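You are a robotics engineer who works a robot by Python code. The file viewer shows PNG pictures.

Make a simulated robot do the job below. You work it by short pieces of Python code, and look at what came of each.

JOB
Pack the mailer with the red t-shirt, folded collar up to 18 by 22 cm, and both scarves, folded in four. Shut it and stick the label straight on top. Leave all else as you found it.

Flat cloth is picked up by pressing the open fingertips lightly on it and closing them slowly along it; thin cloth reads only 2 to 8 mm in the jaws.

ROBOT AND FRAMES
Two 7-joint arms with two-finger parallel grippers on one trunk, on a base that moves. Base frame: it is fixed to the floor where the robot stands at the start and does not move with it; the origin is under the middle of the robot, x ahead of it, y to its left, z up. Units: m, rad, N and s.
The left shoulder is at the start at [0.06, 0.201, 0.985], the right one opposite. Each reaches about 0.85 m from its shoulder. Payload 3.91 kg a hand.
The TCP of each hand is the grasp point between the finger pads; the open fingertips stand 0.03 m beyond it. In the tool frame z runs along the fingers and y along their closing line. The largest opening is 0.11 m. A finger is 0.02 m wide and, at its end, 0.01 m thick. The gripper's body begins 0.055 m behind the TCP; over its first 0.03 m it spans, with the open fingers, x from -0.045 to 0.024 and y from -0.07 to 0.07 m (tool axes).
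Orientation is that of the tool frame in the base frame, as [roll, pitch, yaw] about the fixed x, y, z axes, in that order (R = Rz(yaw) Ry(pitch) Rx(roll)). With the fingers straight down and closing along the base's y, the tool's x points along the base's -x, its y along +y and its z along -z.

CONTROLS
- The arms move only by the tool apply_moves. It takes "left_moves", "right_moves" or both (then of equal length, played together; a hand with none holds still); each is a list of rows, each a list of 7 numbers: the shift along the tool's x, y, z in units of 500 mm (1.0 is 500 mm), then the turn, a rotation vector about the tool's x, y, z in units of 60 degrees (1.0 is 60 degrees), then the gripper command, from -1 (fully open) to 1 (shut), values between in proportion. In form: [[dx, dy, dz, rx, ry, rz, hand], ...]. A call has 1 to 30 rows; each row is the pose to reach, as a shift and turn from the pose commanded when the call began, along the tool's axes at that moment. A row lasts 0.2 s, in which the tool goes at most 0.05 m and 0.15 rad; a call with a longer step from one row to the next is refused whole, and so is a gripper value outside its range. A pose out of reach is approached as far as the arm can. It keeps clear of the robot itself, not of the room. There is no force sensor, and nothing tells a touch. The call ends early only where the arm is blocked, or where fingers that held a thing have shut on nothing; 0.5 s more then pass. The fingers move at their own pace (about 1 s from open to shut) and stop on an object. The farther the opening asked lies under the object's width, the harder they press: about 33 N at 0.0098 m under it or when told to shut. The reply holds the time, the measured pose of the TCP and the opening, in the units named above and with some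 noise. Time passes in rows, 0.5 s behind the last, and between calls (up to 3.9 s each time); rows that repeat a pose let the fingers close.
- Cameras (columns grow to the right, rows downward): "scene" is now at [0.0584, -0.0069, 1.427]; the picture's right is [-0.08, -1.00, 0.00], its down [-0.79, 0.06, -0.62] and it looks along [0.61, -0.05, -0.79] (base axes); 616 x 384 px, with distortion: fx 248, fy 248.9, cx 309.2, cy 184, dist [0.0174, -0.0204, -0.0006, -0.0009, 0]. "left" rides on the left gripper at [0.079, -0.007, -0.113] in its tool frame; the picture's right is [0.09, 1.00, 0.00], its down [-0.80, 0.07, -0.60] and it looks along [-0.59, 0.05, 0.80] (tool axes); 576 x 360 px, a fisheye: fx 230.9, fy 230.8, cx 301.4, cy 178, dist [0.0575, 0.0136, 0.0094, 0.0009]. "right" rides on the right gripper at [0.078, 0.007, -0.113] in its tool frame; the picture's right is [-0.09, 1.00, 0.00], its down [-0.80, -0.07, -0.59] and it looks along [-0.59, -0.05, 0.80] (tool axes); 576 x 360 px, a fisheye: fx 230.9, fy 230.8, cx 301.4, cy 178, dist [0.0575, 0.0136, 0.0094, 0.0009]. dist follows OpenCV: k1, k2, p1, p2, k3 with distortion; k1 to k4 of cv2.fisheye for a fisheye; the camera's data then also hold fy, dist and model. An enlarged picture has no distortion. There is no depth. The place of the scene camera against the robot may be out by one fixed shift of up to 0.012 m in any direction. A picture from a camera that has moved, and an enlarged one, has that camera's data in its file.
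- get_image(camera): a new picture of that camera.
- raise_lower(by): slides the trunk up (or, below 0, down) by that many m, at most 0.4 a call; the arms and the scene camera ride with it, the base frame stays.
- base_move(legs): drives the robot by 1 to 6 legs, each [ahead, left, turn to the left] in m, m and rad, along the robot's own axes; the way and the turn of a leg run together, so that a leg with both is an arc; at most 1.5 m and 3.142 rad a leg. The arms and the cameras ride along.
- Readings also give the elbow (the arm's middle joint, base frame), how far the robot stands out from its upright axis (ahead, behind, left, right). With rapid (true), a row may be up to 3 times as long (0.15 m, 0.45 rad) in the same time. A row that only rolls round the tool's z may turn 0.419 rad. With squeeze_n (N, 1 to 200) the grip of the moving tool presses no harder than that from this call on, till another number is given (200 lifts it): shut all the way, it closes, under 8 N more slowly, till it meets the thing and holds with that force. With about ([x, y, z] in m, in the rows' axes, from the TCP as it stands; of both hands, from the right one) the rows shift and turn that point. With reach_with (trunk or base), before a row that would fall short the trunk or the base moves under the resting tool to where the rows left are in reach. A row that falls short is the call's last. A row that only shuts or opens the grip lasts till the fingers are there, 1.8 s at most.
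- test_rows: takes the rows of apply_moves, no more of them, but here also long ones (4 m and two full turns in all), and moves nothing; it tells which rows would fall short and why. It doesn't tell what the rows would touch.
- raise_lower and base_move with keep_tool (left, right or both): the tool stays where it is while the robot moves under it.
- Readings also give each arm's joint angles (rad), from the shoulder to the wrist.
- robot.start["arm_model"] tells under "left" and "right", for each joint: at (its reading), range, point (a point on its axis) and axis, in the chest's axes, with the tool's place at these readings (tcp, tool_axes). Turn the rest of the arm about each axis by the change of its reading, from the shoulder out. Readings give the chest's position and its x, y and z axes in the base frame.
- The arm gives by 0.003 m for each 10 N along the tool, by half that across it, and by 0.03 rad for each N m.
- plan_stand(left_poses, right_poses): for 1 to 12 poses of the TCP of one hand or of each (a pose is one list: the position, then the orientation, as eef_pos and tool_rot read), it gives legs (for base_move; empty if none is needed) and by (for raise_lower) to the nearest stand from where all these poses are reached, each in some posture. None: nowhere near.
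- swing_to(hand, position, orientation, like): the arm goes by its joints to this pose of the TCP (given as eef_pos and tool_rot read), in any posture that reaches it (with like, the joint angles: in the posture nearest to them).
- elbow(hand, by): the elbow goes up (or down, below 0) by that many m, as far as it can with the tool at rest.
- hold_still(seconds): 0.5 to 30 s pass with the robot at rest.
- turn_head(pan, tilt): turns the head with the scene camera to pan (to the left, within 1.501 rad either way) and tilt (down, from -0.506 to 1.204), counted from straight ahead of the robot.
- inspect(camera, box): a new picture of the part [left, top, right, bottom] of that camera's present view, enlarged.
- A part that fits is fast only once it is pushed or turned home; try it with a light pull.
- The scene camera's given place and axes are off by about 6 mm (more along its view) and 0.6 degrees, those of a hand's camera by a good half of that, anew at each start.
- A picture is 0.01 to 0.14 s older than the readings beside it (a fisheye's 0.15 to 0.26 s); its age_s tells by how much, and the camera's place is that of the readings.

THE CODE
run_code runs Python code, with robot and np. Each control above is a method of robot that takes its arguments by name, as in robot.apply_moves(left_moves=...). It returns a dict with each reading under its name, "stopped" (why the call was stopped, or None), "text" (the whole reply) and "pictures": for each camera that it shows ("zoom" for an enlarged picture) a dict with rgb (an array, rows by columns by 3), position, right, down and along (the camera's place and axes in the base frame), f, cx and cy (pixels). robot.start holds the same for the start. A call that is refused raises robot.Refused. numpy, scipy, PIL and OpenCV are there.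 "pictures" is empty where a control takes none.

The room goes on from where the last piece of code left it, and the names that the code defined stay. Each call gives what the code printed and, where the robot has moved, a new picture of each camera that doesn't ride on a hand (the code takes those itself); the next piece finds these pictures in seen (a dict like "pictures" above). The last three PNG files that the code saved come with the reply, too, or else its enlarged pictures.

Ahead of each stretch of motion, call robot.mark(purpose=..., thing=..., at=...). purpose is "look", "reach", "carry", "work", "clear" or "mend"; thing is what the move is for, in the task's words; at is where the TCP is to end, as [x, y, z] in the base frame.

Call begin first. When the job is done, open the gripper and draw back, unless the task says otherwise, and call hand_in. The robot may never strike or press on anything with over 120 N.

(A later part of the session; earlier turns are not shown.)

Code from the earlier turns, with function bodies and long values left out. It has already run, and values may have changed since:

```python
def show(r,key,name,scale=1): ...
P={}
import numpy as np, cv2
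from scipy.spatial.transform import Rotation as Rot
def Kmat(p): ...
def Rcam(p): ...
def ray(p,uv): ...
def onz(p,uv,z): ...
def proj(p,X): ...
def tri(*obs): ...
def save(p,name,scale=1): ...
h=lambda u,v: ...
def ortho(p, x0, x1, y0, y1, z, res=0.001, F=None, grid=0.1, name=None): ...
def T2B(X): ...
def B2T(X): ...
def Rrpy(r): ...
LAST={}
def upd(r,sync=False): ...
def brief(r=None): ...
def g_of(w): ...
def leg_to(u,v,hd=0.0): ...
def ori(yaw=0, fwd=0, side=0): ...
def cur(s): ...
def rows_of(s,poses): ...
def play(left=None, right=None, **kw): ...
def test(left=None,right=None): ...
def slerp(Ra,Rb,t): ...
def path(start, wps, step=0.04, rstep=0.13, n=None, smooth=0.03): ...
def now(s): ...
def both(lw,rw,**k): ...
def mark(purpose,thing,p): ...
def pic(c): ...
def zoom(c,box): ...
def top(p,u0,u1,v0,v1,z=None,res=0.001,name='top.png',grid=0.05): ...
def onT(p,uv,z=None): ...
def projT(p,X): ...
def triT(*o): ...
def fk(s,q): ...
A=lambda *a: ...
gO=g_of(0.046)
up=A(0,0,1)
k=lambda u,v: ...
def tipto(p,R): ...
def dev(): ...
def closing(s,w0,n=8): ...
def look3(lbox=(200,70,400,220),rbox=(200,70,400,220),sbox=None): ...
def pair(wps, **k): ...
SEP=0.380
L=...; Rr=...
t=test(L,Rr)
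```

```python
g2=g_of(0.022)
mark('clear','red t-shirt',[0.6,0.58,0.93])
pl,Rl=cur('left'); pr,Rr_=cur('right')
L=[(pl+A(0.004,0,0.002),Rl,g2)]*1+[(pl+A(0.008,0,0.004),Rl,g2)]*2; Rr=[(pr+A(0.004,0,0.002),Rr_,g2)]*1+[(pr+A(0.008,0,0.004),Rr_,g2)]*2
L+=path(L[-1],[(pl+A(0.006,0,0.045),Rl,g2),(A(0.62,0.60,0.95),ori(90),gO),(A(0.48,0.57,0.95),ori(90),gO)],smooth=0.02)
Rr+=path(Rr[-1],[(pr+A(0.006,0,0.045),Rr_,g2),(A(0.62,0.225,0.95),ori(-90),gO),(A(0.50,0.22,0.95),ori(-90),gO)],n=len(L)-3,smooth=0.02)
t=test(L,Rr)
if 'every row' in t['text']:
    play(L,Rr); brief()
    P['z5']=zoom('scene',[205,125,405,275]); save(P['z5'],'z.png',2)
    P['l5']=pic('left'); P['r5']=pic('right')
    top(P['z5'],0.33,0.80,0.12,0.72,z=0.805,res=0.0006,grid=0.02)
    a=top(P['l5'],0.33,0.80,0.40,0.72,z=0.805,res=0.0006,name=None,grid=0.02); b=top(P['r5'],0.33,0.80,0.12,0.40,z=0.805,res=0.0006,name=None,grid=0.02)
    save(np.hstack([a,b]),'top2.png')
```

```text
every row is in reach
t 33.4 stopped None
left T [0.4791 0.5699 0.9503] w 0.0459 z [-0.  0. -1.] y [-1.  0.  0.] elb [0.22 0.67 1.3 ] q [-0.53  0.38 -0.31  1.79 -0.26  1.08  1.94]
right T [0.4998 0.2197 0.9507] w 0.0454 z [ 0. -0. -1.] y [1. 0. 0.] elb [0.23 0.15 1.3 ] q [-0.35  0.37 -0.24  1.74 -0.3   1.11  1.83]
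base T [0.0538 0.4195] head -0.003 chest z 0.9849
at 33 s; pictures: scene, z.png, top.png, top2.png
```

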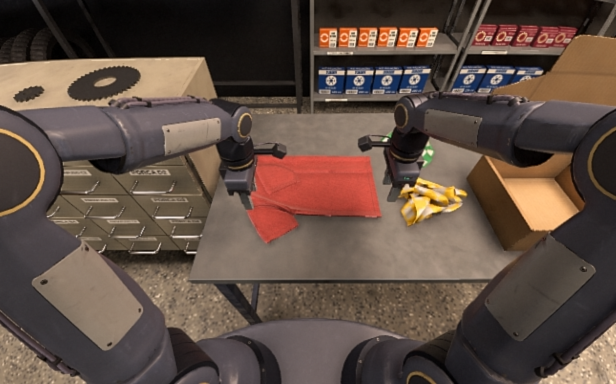

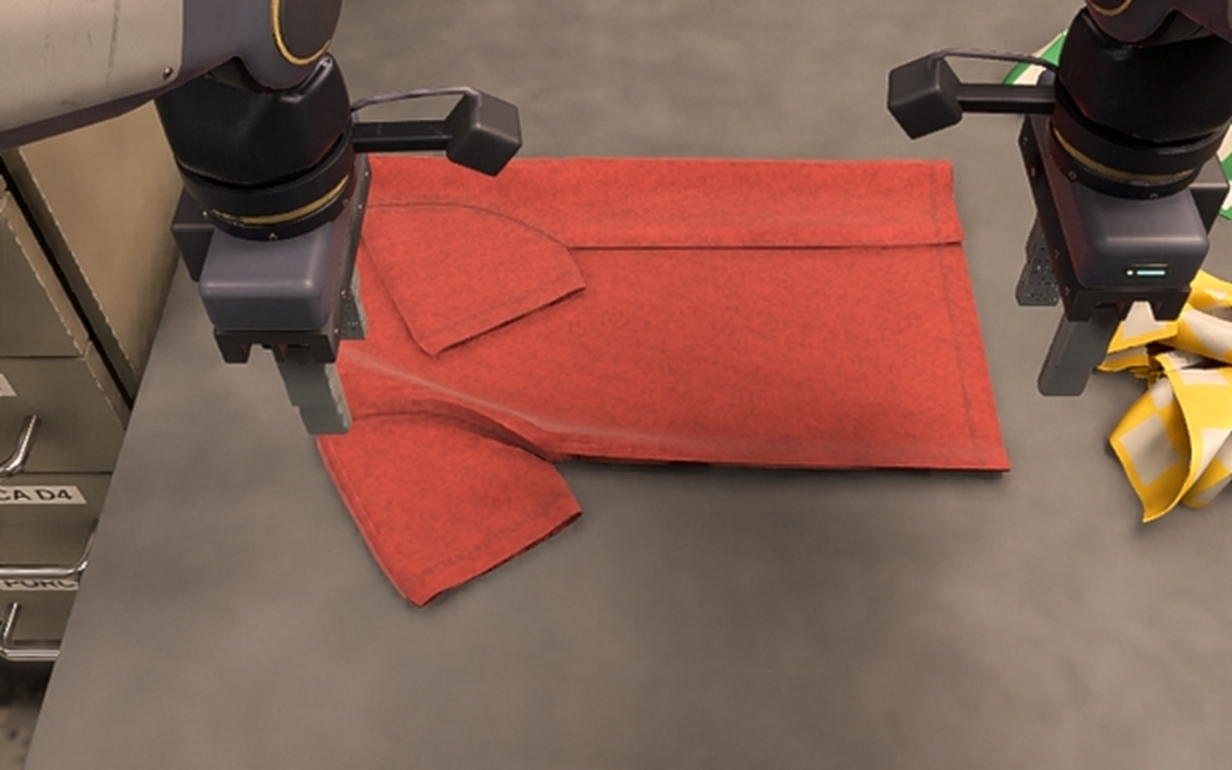

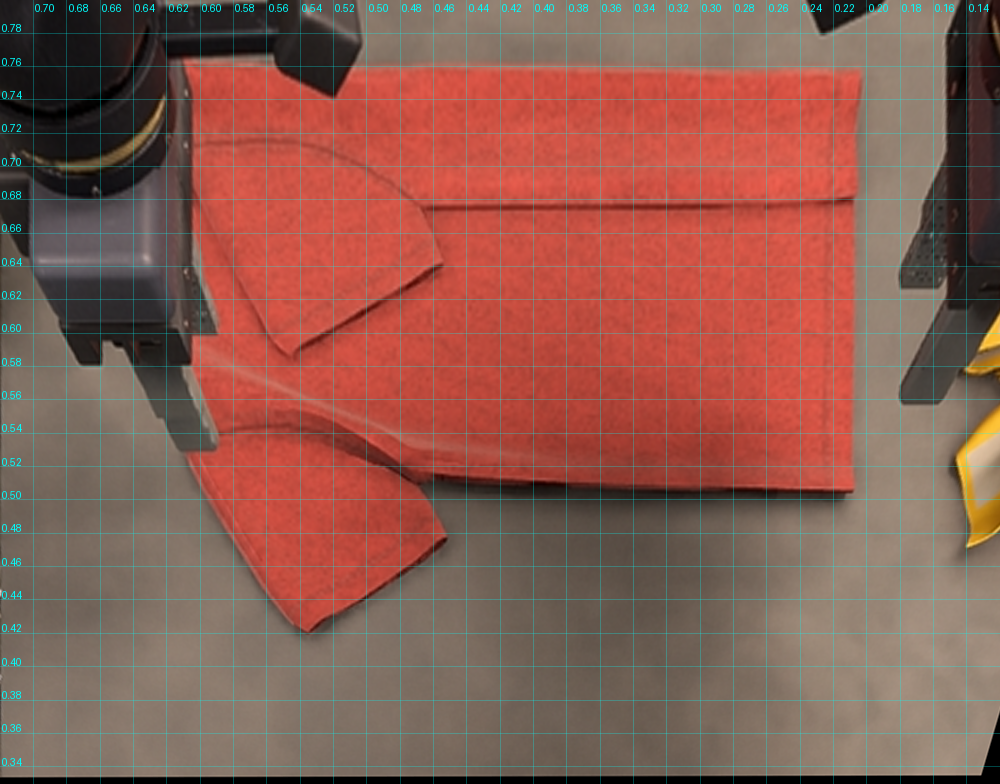

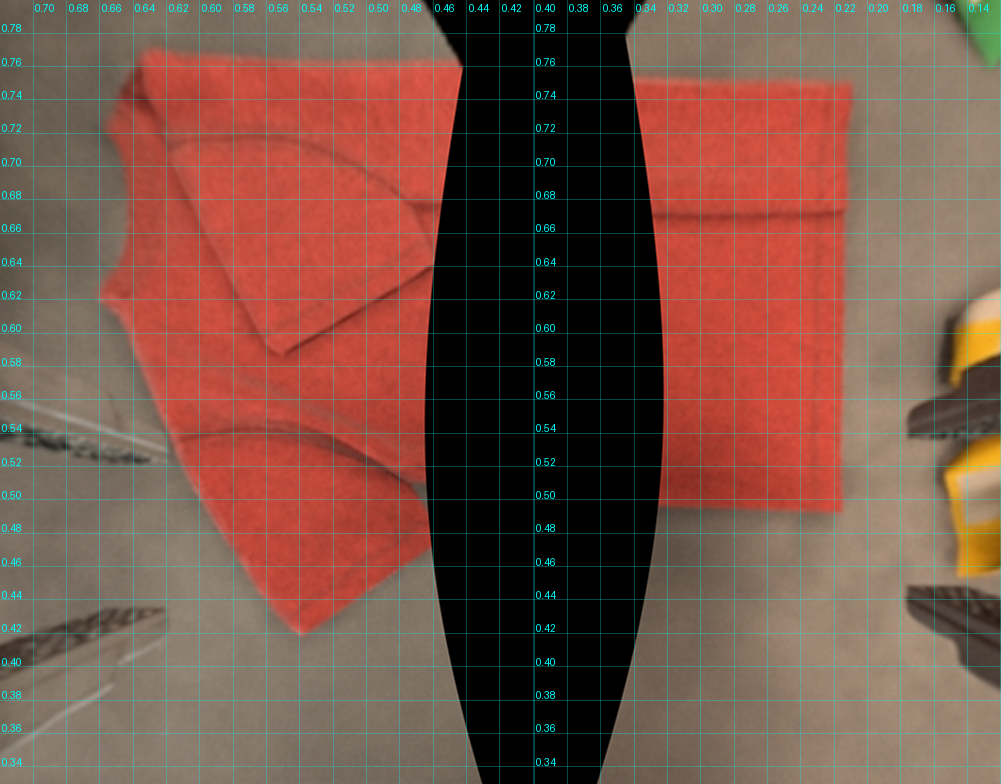

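```python
lib5=r'''
CAL={c:np.zeros(6) for c in('scene','left','right')}
MOUNT={'left':np.array([[0.09,1.0,0.0],[-0.80,0.07,-0.60],[-0.59,0.05,0.80]]).T}
def raw(c):
    p=dict(robot.get_image(camera=c)['pictures'][c]); p['cam']=c; p['Rp']=Rcam(p); return p
def rawzoom(c,box):
    q=raw(c); p=dict(robot.inspect(camera=c,box=[int(b) for b in box])['pictures']['zoom']); p['cam']=c; p['Rp']=q['Rp']; return p
def tag(p,c,Rp=None):
    p=dict(p); p['cam']=c; p['Rp']=Rcam(p) if Rp is None else Rp; return p
def corr(p,cal=None):
    p=p.get('raw',p); d=(cal or CAL)[p['cam']]; Rp=p['Rp']; Q=Rp@Rot.from_rotvec(d[3:]).as_matrix()@Rp.T
    o=dict(p); o['raw']=p; o['position']=np.array(p['position'])+Rp@d[:3]
    for k in('right','down','along'): o[k]=Q@np.array(p[k])
    return o
def pic(c): return corr(raw(c))
def zoom(c,box): return corr(rawzoom(c,box))
def crops(items,name,half=24,sc=6,cols=5):
    # items: (picture, (u,v), label): enlarged patches with a cross at (u,v)
    tiles=[]
    for p,uv,lab in items:
        M=np.array([[sc,0,half*sc-uv[0]*sc],[0,sc,half*sc-uv[1]*sc]],float)
        t=cv2.warpAffine(np.asarray(p['rgb']).astype(np.uint8),M,(2*half*sc,2*half*sc),flags=cv2.INTER_CUBIC)
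        c=half*sc
        for a,b in(((c-14,c),(c-4,c)),((c+4,c),(c+14,c)),((c,c-14),(c,c-4)),((c,c+4),(c,c+14))): cv2.line(t,a,b,(0,255,255),1)
        cv2.putText(t,lab,(3,14),cv2.FONT_HERSHEY_SIMPLEX,0.45,(255,255,0),1); t[-1]=255; t[:,-1]=255; tiles.append(t)
    while len(tiles)%cols: tiles.append(np.zeros_like(tiles[0]))
    save(np.vstack([np.hstack(tiles[i:i+cols]) for i in range(0,len(tiles),cols)]),name)
'''
open('lib5.py','w').write(lib5); exec(lib5)
C={}
C['S']=rawzoom('scene',[225,140,405,255]); C['L']=rawzoom('left',[110,0,390,175]); C['R']=rawzoom('right',[235,0,515,175])
C['state']={s:(np.array(LAST[s+'_eef_pos']),Rrpy(LAST[s+'_tool_rot']),LAST[s+'_grip_width']) for s in('left','right')}
for k_ in 'SLR': save(C[k_],k_+'.png',2); print(k_,C[k_]['rgb'].shape,{a:b for a,b in C[k_].items() if a not in('rgb','Rp')})
```

```text
S (385, 616, 3) {'position': array([-0.0678,  0.4296,  1.4293]), 'right': array([ 0.4096, -0.9123, -0.0001]), 'down': array([-0.7036, -0.3158, -0.6366]), 'along': array([ 0.5807,  0.2608, -0.7712]), 'f': 834.2, 'cx': 288.2, 'cy': 147.1, 'age_s': 0.035, 'cam': 'scene'}
L (576, 576, 3) {'position': array([0.2441, 0.6456, 1.0629]), 'right': array([-0.8744, -0.4852, -0.0002]), 'down': array([-0.3891,  0.701 ,  0.5976]), 'along': array([-0.2899,  0.5226, -0.8018]), 'f': 334.7, 'cx': 415.5, 'cy': 483.4, 'age_s': 0.199, 'cam': 'left'}
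R (576, 576, 3) {'position': array([0.3398, 0.4772, 1.0628]), 'right': array([0.9447, 0.3281, 0.0014]), 'down': array([ 0.2628, -0.7593,  0.5953]), 'along': array([ 0.1963, -0.5619, -0.8036]), 'f': 315.9, 'cx': 110.9, 'cy': 483.7, 'age_s': 0.186, 'cam': 'right'}
at 33 s; pictures: S.png, L.png, R.png
```

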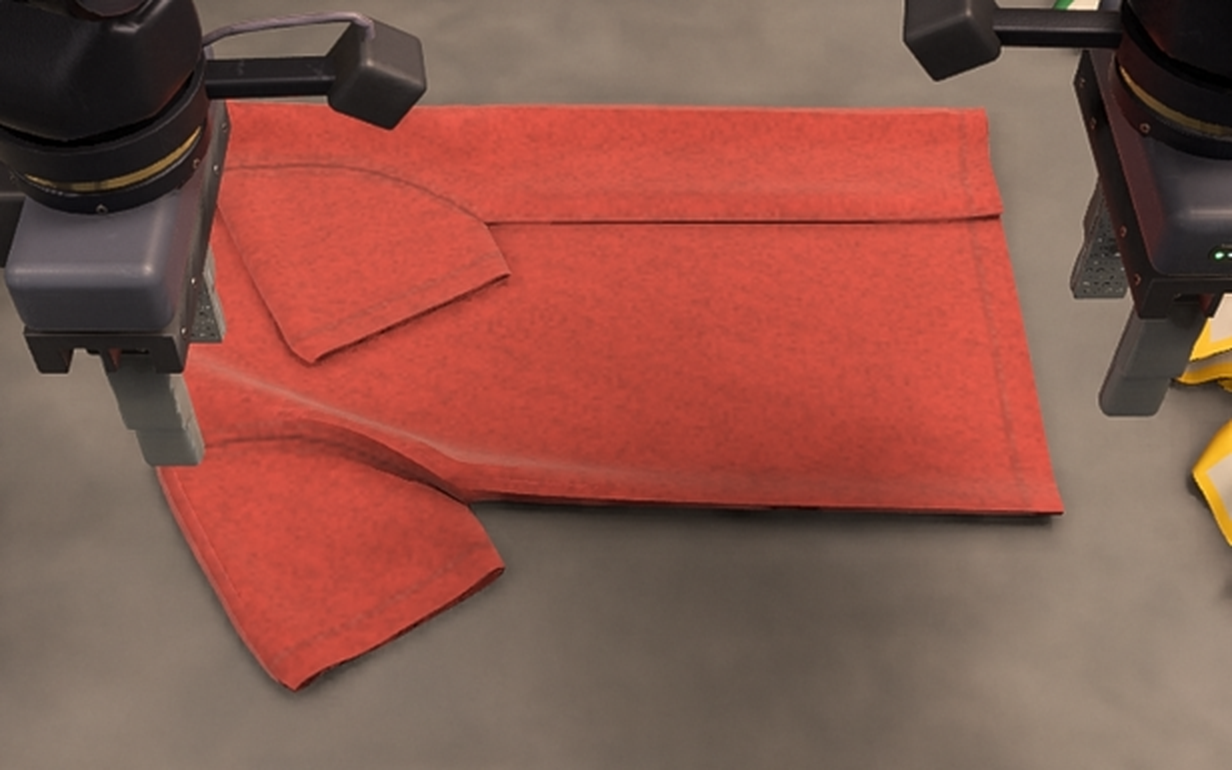

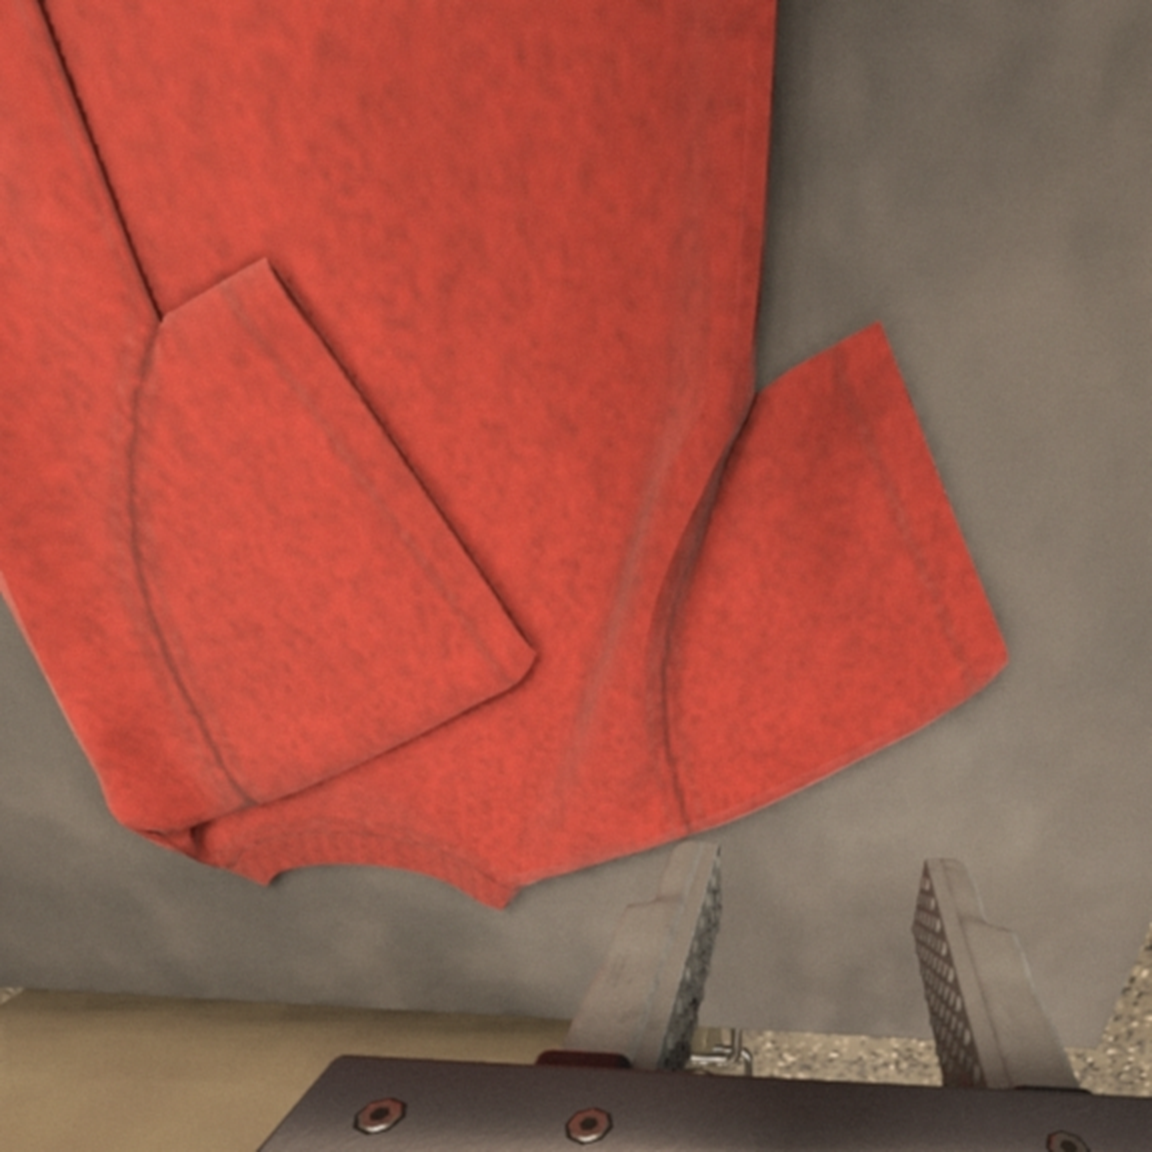

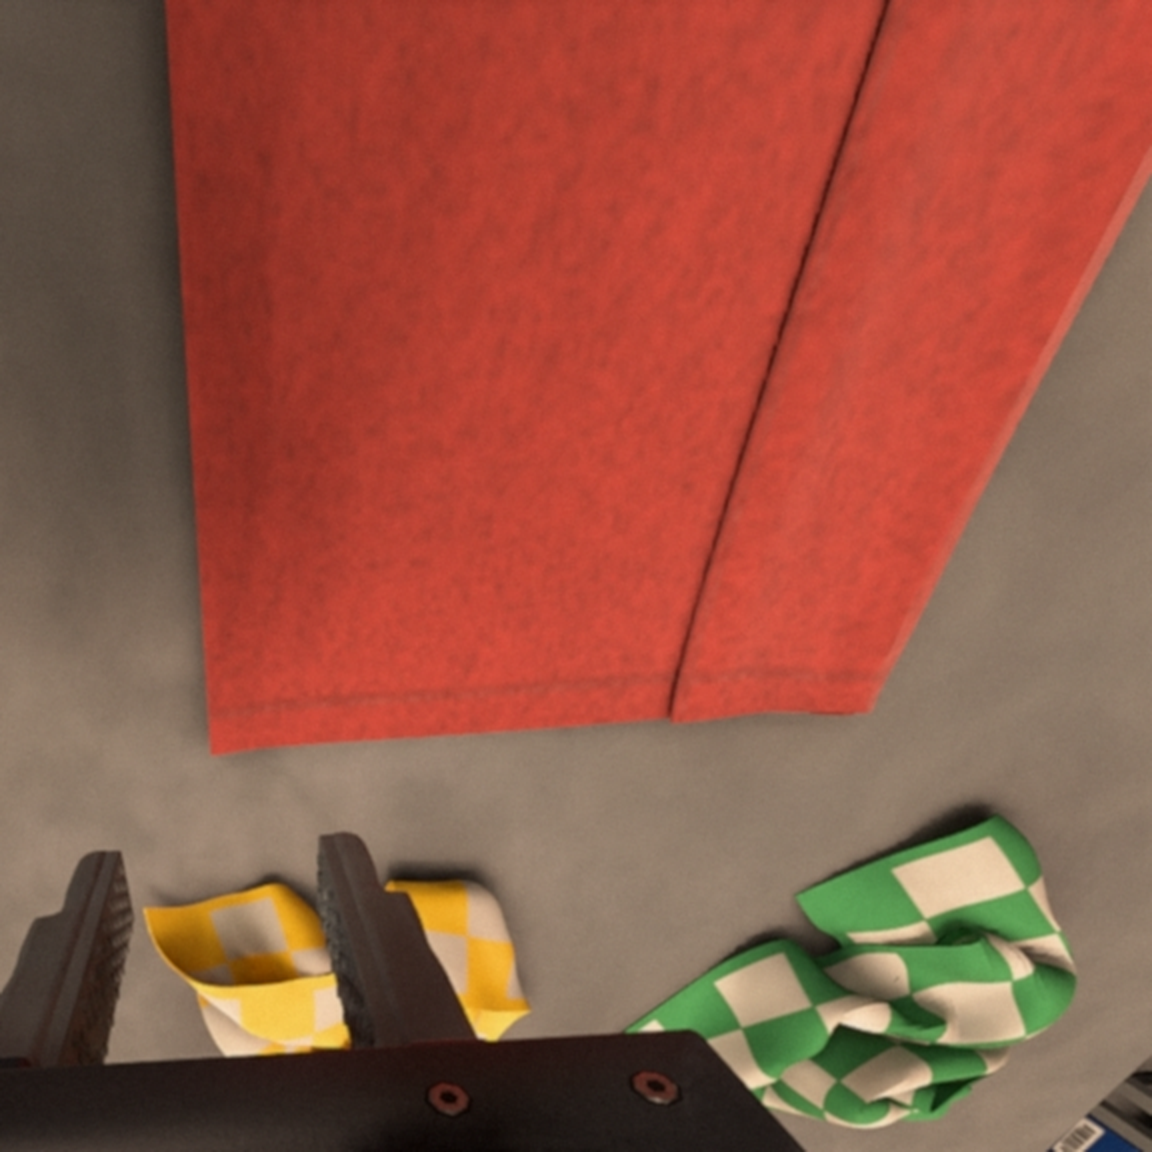

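```python
from scipy.optimize import least_squares
for k_,c in (('s2','scene'),('l2','left'),('r2','right'),('l3','left'),('r3','right'),('l4','left'),('r4','right'),('s0','scene'),('s1','scene'),('l0','left'),('r0','right'),('l5','left'),('r5','right')): P[k_]=tag(P[k_],c)
P['z2']=tag(P['z2'],'scene')
S_,L_,R_=C['S'],C['L'],C['R']
s2,l2,r2,l3,r3=[P[x] for x in('s2','l2','r2','l3','r3')]
FE=[ # (obs list, z prior, sigma z)
([(S_,h(509,274)),(L_,h(267,258))],0.809,0.004),
([(S_,h(486,223)),(L_,h(162,321))],0.808,0.004),
([(S_,h(313,362)),(L_,h(537,658))],0.809,0.004),
([(S_,h(504,568)),(L_,h(880,323))],0.804,0.003),
([(S_,h(296,689)),(L_,h(1007,660))],0.804,0.003),
([(S_,h(1063,513)),(R_,h(213,754))],0.808,0.006),
([(S_,h(1001,213)),(R_,h(674,722))],0.808,0.004),
([(S_,h(986,110)),(R_,h(871,712))],0.809,0.005),
([(r3,k(371,881-612)),(l2,h(154,194)),(r2,h(632,217)),(s2,h(735,432))],0.803,0.002),
([(r3,k(921,856-612)),(s2,h(709,283))],0.803,0.002),
([(l3,k(853,155)),(l2,h(636,22)),(r2,h(1025,112)),(s2,h(500,491))],0.803,0.002),
([(s2,h(565,454)),(l2,h(462,119)),(r2,h(927,170))],0.803,0.002),
]
def fing(s,sx,sy):
    p,R,w=C['state'][s]; return p+R@A(0.01*sx,sy*w/2,0.03)
KN=[(L_,h(719,844),fing('left',1,-1)),(L_,h(924,859),fing('left',1,1)),(R_,h(121,851),fing('right',1,-1)),(R_,h(319,838),fing('right',1,1)),
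    (S_,h(1072,296),fing('right',1,1)),(S_,h(226,342),fing('left',1,-1))]
X0=np.array([tri(*o)[0] for o,_,_ in FE])
def res(x,verbose=False):
    cal={c:x[6*i:6*i+6] for i,c in enumerate(('scene','left','right'))}; X=x[18:].reshape(-1,3); r=[]
    r+=list(cal['scene'][:3]/0.006)+list(cal['scene'][3:]/0.008)
    for c in('left','right'): r+=list(cal[c][:3]/0.003)+list(cal[c][3:]/0.005)
    for (o,z,sz),Xi in zip(FE,X):
        r.append((Xi[2]-z)/sz)
        for p,uv in o:
            e=proj(corr(p,cal),Xi)-uv; r+=list(e/(1.0 if 'model' in p else 1.2))
            if verbose: print(p['cam'],e.round(1),end=' ')
        if verbose: print(B2T(Xi))
    for p,uv,Xk in KN:
        e=proj(corr(p,cal),Xk)-uv; r+=list(e/1.5)
        if verbose: print('known',p['cam'],e.round(1))
    return np.array(r)
x0=np.r_[np.zeros(18),X0.ravel()]
print('before'); res(x0,True)
sol=least_squares(res,x0,loss='soft_l1'); print('after'); res(sol.x,True)
for i,c in enumerate(('scene','left','right')): print(c,sol.x[6*i:6*i+6])
```

```text
before
scene [-1.1  1. ] left [-3.1 -3.3] [0.647  0.4558 0.7972]
scene [-1.4  1.5] left [-4.5 -3.8] [0.696  0.4701 0.7797]
scene [-4.2 -1.1] left [ 0.3 -6.2] [0.5821 0.5471 0.8136]
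scene [-2.6  0.8] left [-0.6 -5.7] [0.4761 0.4541 0.8052]
scene [-2.9 -0.2] left [ 0.7 -3.5] [0.4196 0.5365 0.8078]
scene [-3.8  0.5] right [0.2 4.3] [0.4948 0.2165 0.8204]
scene [-2.4  0.4] right [-0.6  3.3] [0.6636 0.216  0.8252]
scene [-2.9  0.4] right [-1.7  4.7] [0.704  0.2234 0.8558]
right [1.  3.4] left [ 0.1 -2.8] right [0.9 3.6] scene [-0.5  0.9] [0.5019 0.2523 0.809 ]
right [ 0.1 -0.1] scene [ 0. -0.] [0.8452 0.2487 0.7994]
left [ 4.1 -0.4] left [ 0.6 -0.6] right [-2.5  2.5] scene [-1.4  0.7] [0.4101 0.5844 0.8078]
scene [0.5 0.6] left [ 0.6 -2.3] right [0.4 2.6] [0.4646 0.4955 0.8116]
known left [ 9.1 -4. ]
known left [ 4.5 -3.6]
known right [6.  0.4]
known right [-0.5 -0.6]
known scene [-3.2 10.1]
known scene [-5.9  7.7]
after
scene [ 0.8 -0.3] left [0.1 0.2] [0.6311 0.4569 0.8098]
scene [-0.8  0.3] left [-0.1 -0.2] [0.6661 0.471  0.8073]
scene [-1.1 -0.5] left [ 0.3 -0.7] [0.5796 0.5491 0.8078]
scene [ 0.2 -0.1] left [0.1 0.1] [0.4711 0.4559 0.8038]
scene [ 0.3 -0.1] left [0.1 0.3] [0.4155 0.5389 0.8031]
scene [-0.2 -0. ] right [-0.   0.2] [0.4954 0.2137 0.8072]
scene [ 0.6 -0.3] right [-0.1 -0.4] [0.6719 0.2112 0.8077]
scene [-0.3  0. ] right [-0.   0.2] [0.7441 0.2085 0.8089]
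right [-0.2 -0.1] left [-0.1 -0.3] right [0.1 0.9] scene [ 0.4 -0.1] [0.5019 0.252  0.8021]
right [ 0.1 -0.1] scene [0.6 0.1] [0.8317 0.251  0.8031]
left [-0.3  0.2] left [-0.5 -0.5] right [-0.2  0.1] scene [-0.5 -0.4] [0.4095 0.5877 0.8033]
scene [ 1.6 -0.2] left [ 0.2 -0.3] right [0.3 0.4] [0.4658 0.4976 0.8027]
known left [1.4 0.6]
known left [-0.9  0.1]
known right [1.8 0.2]
known right [-0.9 -1.1]
known scene [0.1 1.5]
known scene [-0.4  1. ]
scene [-0.002   0.0068 -0.0033  0.0017 -0.0021  0.0053]
left [ 0.003  -0.0019  0.0035  0.0042 -0.002   0.0105]
right [ 0.0011 -0.0017  0.006  -0.0046 -0.0003  0.0004]
at 33 s; pictures: none, as the robot has not moved
```

```python
for i,c in enumerate(('scene','left','right')): CAL[c]=sol.x[6*i:6*i+6].copy()
a=top(corr(S_),0.38,0.80,0.18,0.68,z=0.807,res=0.0006,grid=0.02,name=None)
b=top(corr(P['l5']),0.38,0.80,0.44,0.68,z=0.807,res=0.0006,name=None,grid=0.02)
save(np.hstack([b,a]),'top.png')
```

```text
at 33 s; pictures: top.png
```

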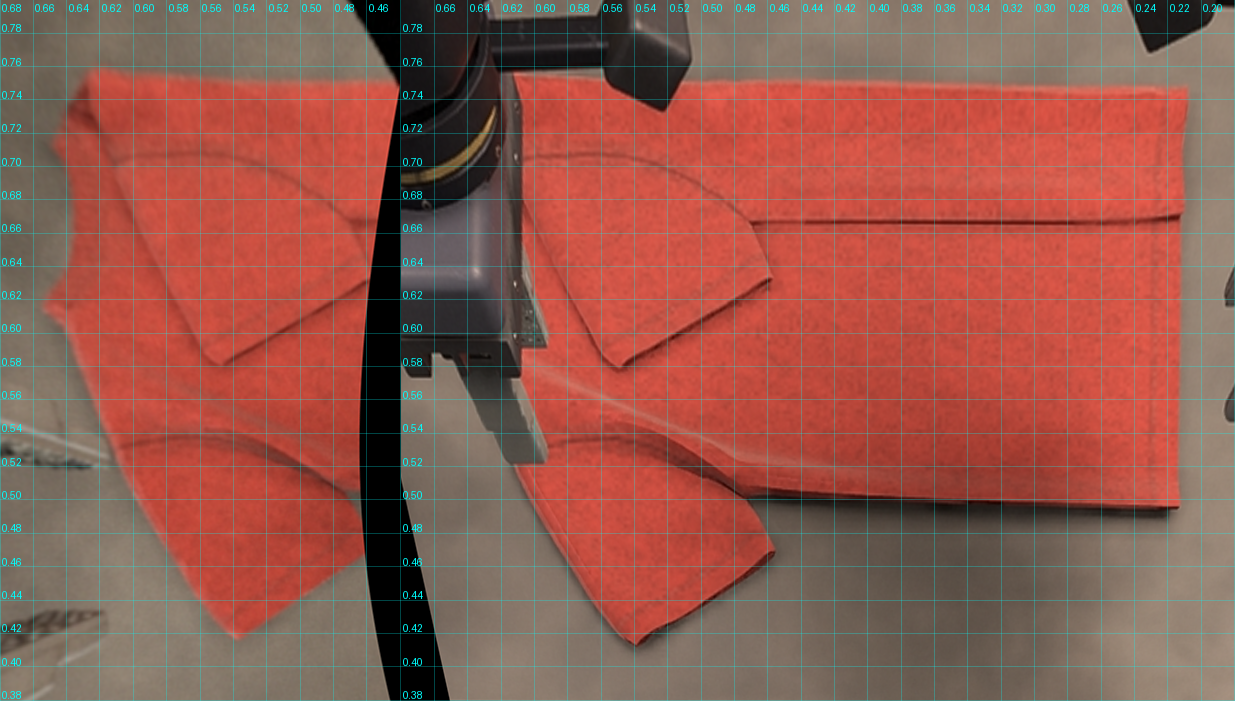

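```python
RL=ori(90); RR=ori(-90); g34=g_of(0.034)
tl=A(0.441,0.535,0.7995); tr=A(0.518,0.234,0.7995)
L,Rr=both([(tipto(tl+0.03*up,RL),RL,g34)],[(tipto(tr+0.03*up,RR),RR,g34)])
for zz in(0.012,0.003,0.0): L.append((tipto(tl+zz*up,RL),RL,g34)); Rr.append((tipto(tr+zz*up,RR),RR,g34))
mark('reach','red t-shirt',L[-1][0])
play(L,Rr); dev()
look3(sbox=[225,140,405,265])
```

```text
left meas-cmd mm [-1.7 -0.6  2.9] tip z 0.8024 w 0.0339
right meas-cmd mm [-0.7 -0.4  2.8] tip z 0.8023 w 0.0336
at 35 s; pictures: scene, lr.png, z.png
```

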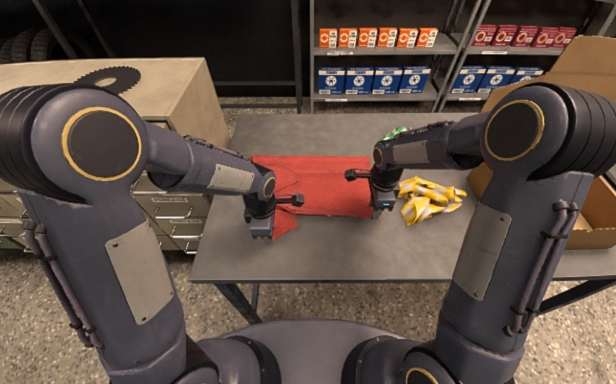

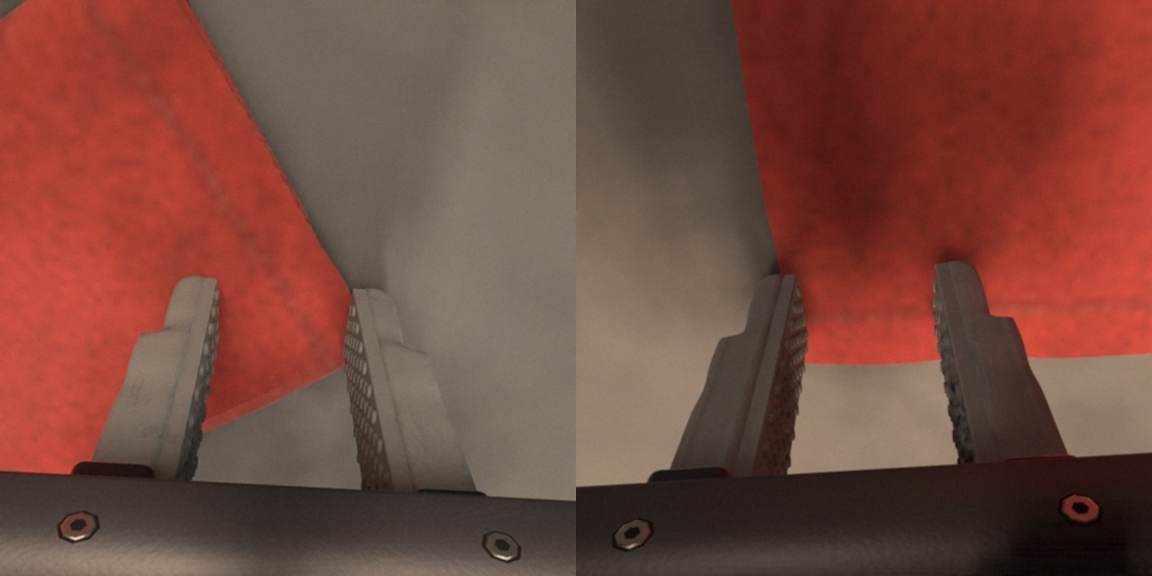

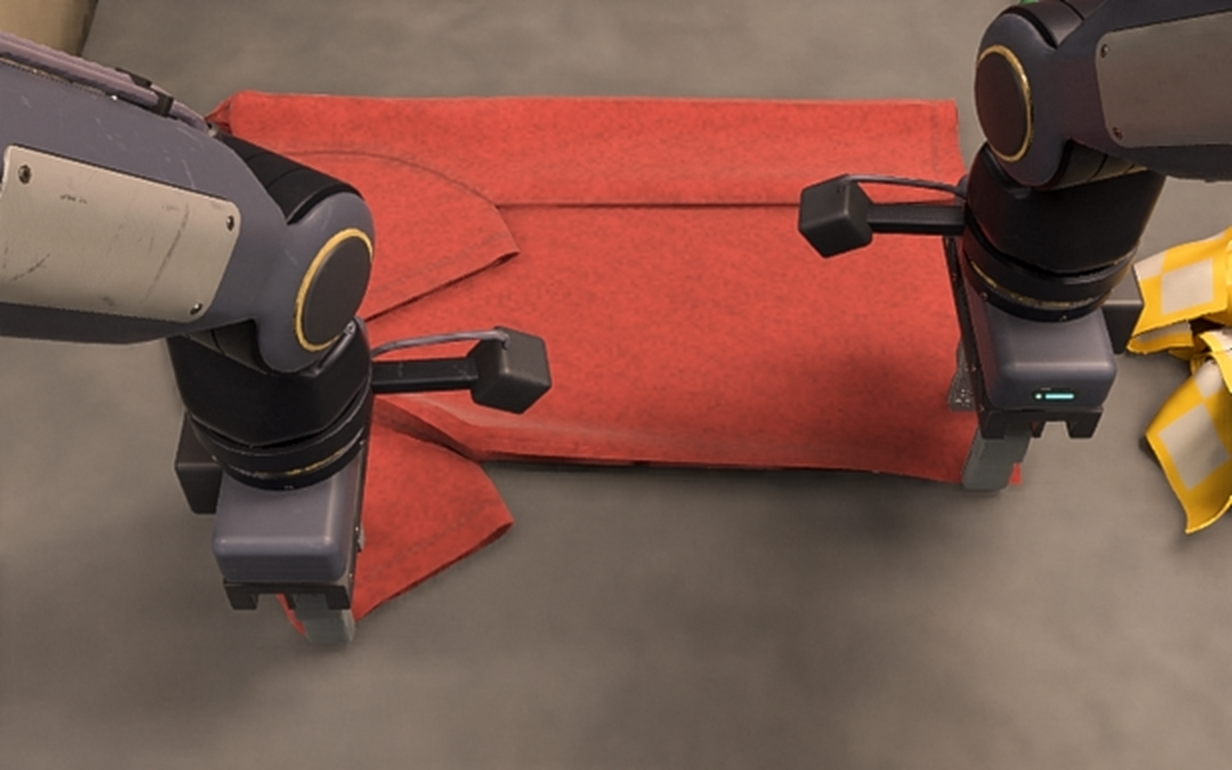

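```python
def closing(s,w0,n=7,shift=(0,0,0)):
    p,R=cur(s); sh=np.array(shift,float)
    return [(p+sh*(i-1)/n,R,g_of(w0*(1-i/n))) for i in range(1,n+1)]+[(p+sh,R,1.0)]*2
play(closing('left',0.034,shift=(0.008,0,0)),closing('right',0.034,shift=(0.013,0,0))); dev()
look3()
```

```text
left meas-cmd mm [-2.2 -0.7  2.9] tip z 0.8024 w 0.0025
right meas-cmd mm [-1.4 -0.2  2.9] tip z 0.8024 w 0.0053
at 42 s; pictures: scene, lr.png
```

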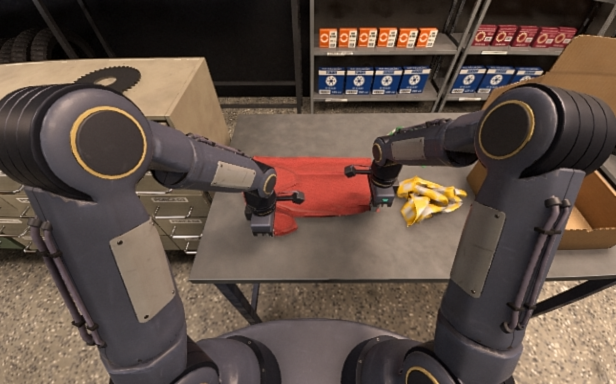

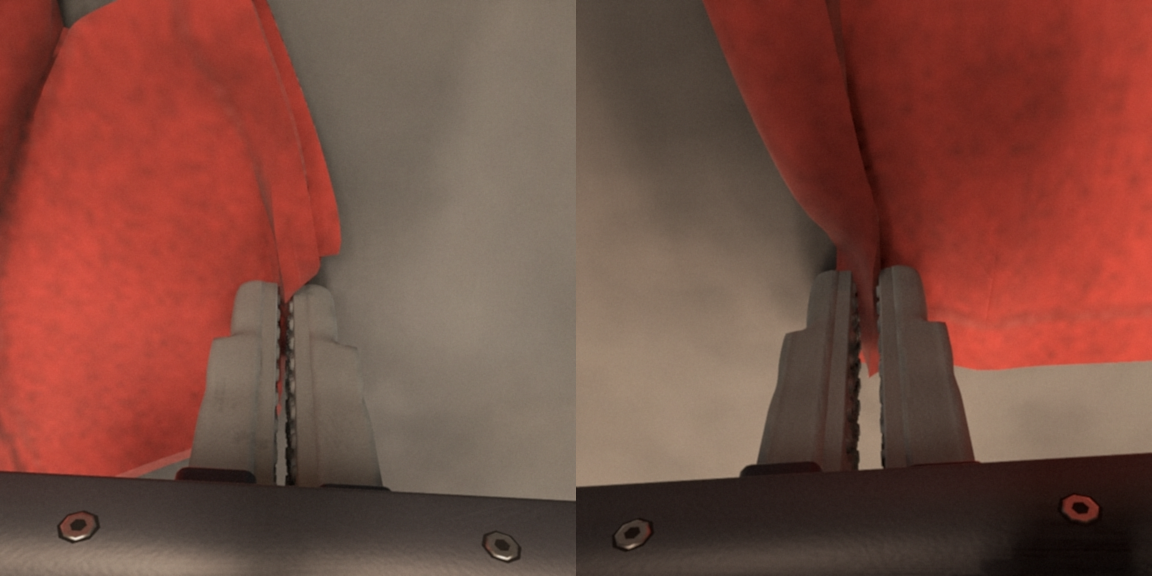

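```python
def arc(s,end_tip,hgt,n=12,Rend=None):
    p,R=cur(s); t0=p+0.03*R[:,2]; t0[2]=max(t0[2],0.803); e=np.array(end_tip,float); out=[]
    for i in range(1,n+1):
        th=np.pi*i/n; f=(1-np.cos(th))/2; Ri=R if Rend is None else slerp(R,Rend,i/n)
        out.append((tipto(t0+(e-t0)*f+up*hgt*np.sin(th),Ri),Ri,1.0))
    return out
L=arc('left',[0.686,0.535,0.819],0.092); Rr=arc('right',[0.593,0.234,0.814],0.028)
mark('work','red t-shirt',L[-1][0])
play(L,Rr); dev()
look3(lbox=(100,0,500,250),rbox=(100,0,500,250),sbox=[225,135,405,255])
top(P['z'],0.46,0.82,0.16,0.70,z=0.807,res=0.0006,grid=0.02);
```

```text
left meas-cmd mm [-0.4 -0.6  1. ] tip z 0.82 w 0.0025
right meas-cmd mm [-0.5 -0.3  1. ] tip z 0.815 w 0.0045
at 45 s; pictures: scene, lr.png, z.png, top.png
```

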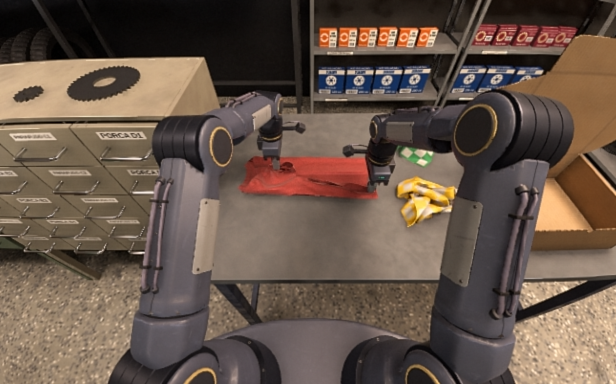

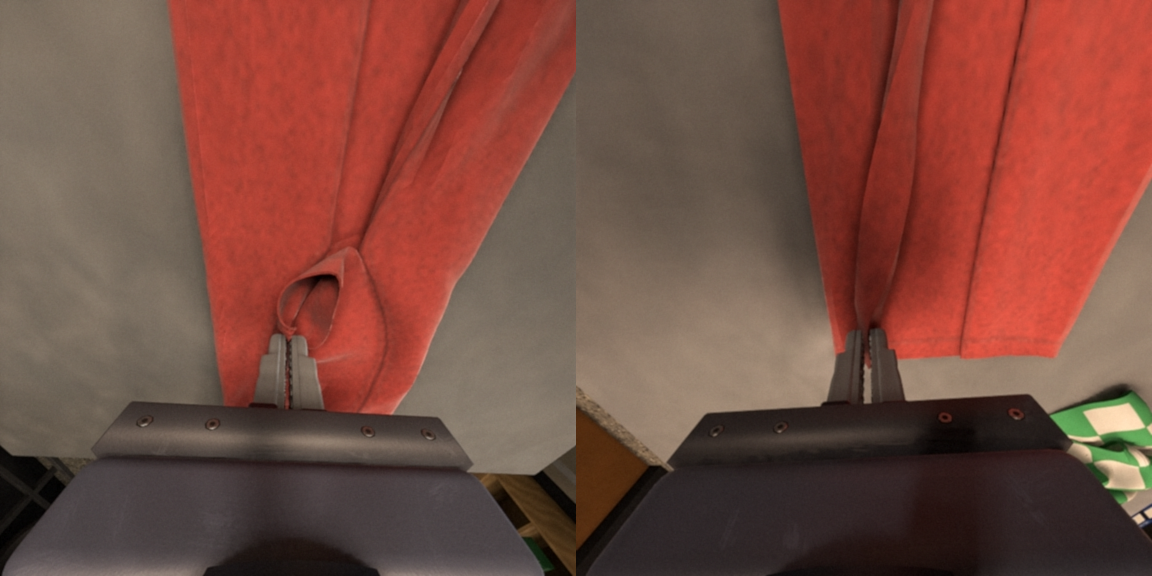

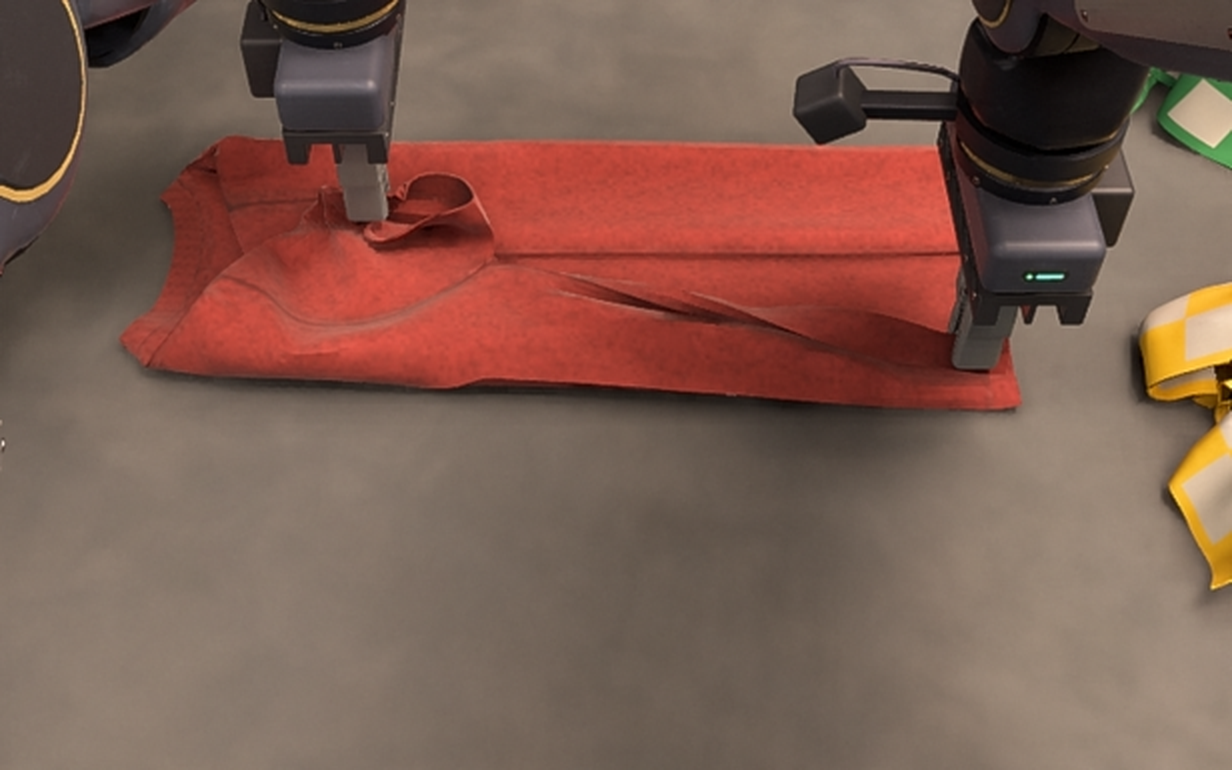

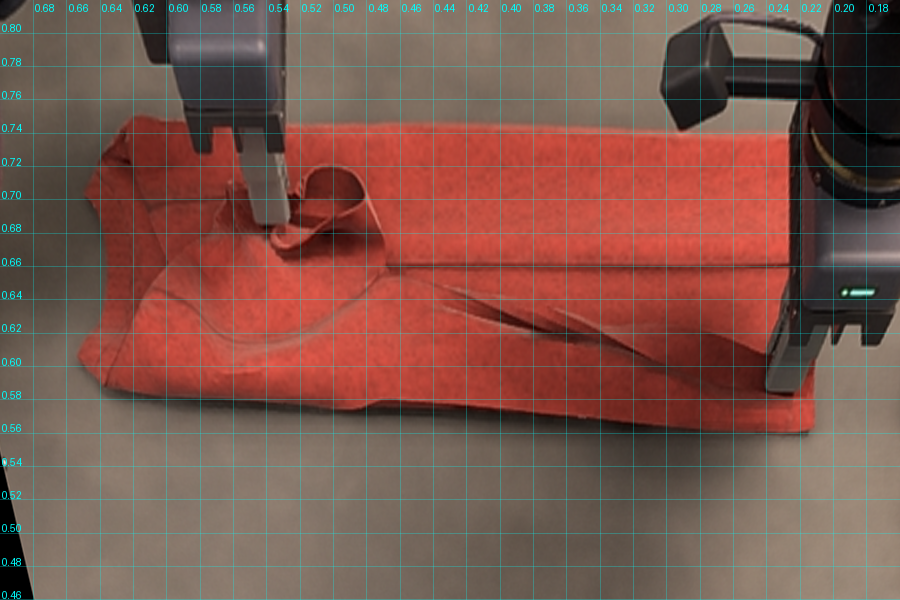

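```python
L=path(now('left'),[(tipto([0.664,0.535,0.818],RL),RL,1.0)],step=0.008)
mark('work','red t-shirt',L[-1][0])
play(L); dev()
P['z']=zoom('scene',[225,135,405,255]); save(P['z'],'z.png',2)
top(P['z'],0.46,0.82,0.16,0.70,z=0.807,res=0.0006,grid=0.02);
```

```text
left meas-cmd mm [-0.5 -0.1  0.9] tip z 0.8189 w 0.0025
right meas-cmd mm [-0.7 -0.3  1.1] tip z 0.8151 w 0.0045
at 46 s; pictures: scene, z.png, top.png
```

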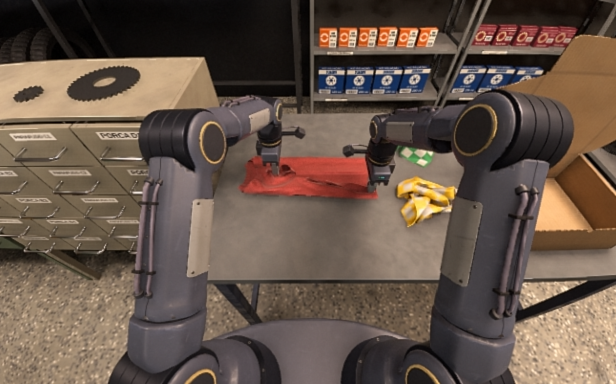

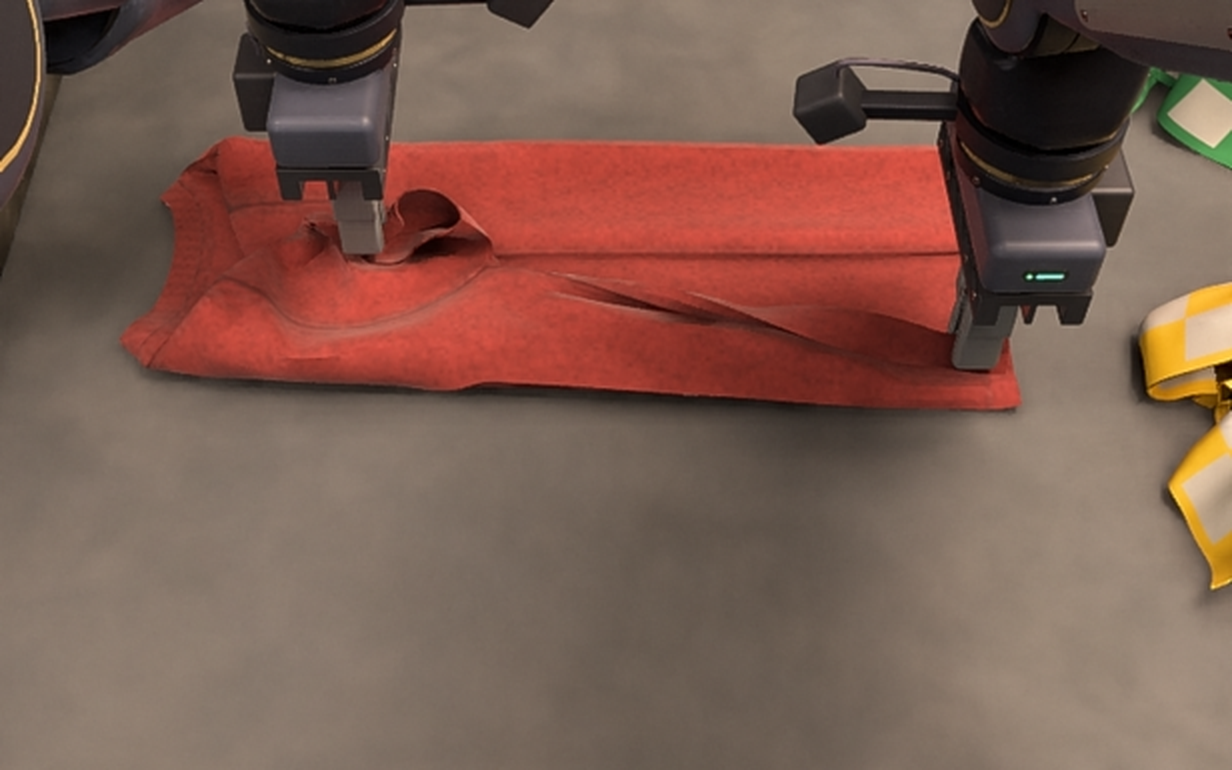

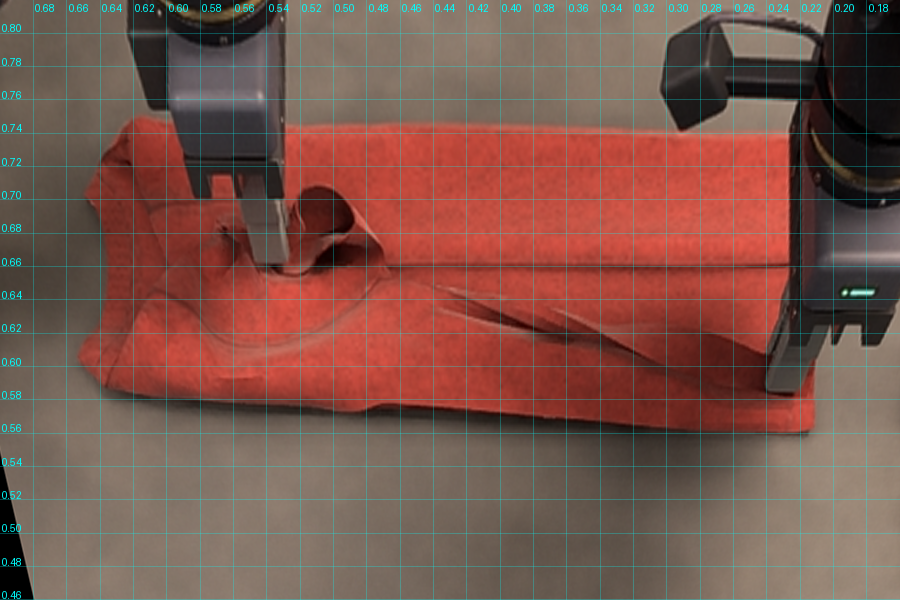

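```python
g3=g_of(0.03)
pr,_=cur('right')
L=path(now('left'),[(tipto([0.684,0.535,0.820],RL),RL,1.0)],step=0.011); Rr=[now('right')]*len(L)
pl=L[-1][0]
for d in((0.004,0,0.001),(0.010,0,0.002),(0.018,0,0.003),(0.026,0,0.008),(0.032,0,0.025)):
    L.append((pl+A(*d),RL,g3)); Rr.append((pr+A(*d),RR,g3))
l2_=path(L[-1],[(A(0.70,0.55,0.93),RL,g3),(A(0.66,0.60,0.96),RL,gO)]); r2_=path(Rr[-1],[(A(0.62,0.234,0.92),RR,g3),(A(0.58,0.27,0.97),RR,gO)],n=len(l2_))
L+=l2_; Rr+=r2_
t=test(L,Rr)
if 'every row' in t['text']:
    mark('clear','red t-shirt',L[-1][0]); play(L,Rr); brief()
    P['z']=zoom('scene',[225,135,405,255]); save(P['z'],'z.png',2)
    top(P['z'],0.50,0.82,0.16,0.70,z=0.807,res=0.0006,grid=0.02);
    look3(lbox=(100,0,500,250),rbox=(100,0,500,250))
```

```text
every row is in reach
t 49.3 stopped None
left T [0.6597 0.6003 0.9606] w 0.0465 z [ 0. -0. -1.] y [-1.  0. -0.] elb [0.35 0.64 1.22] q [-0.27  0.83 -0.26  0.98 -0.16  1.39  1.69]
right T [0.5796 0.2697 0.9704] w 0.0456 z [ 0.  0. -1.] y [1. 0. 0.] elb [0.29 0.19 1.27] q [-0.37  0.6  -0.2   1.36 -0.24  1.26  1.85]
base T [0.0538 0.4194] head -0.003 chest z 0.9845
at 49 s; pictures: scene, z.png, top.png, lr.png
```

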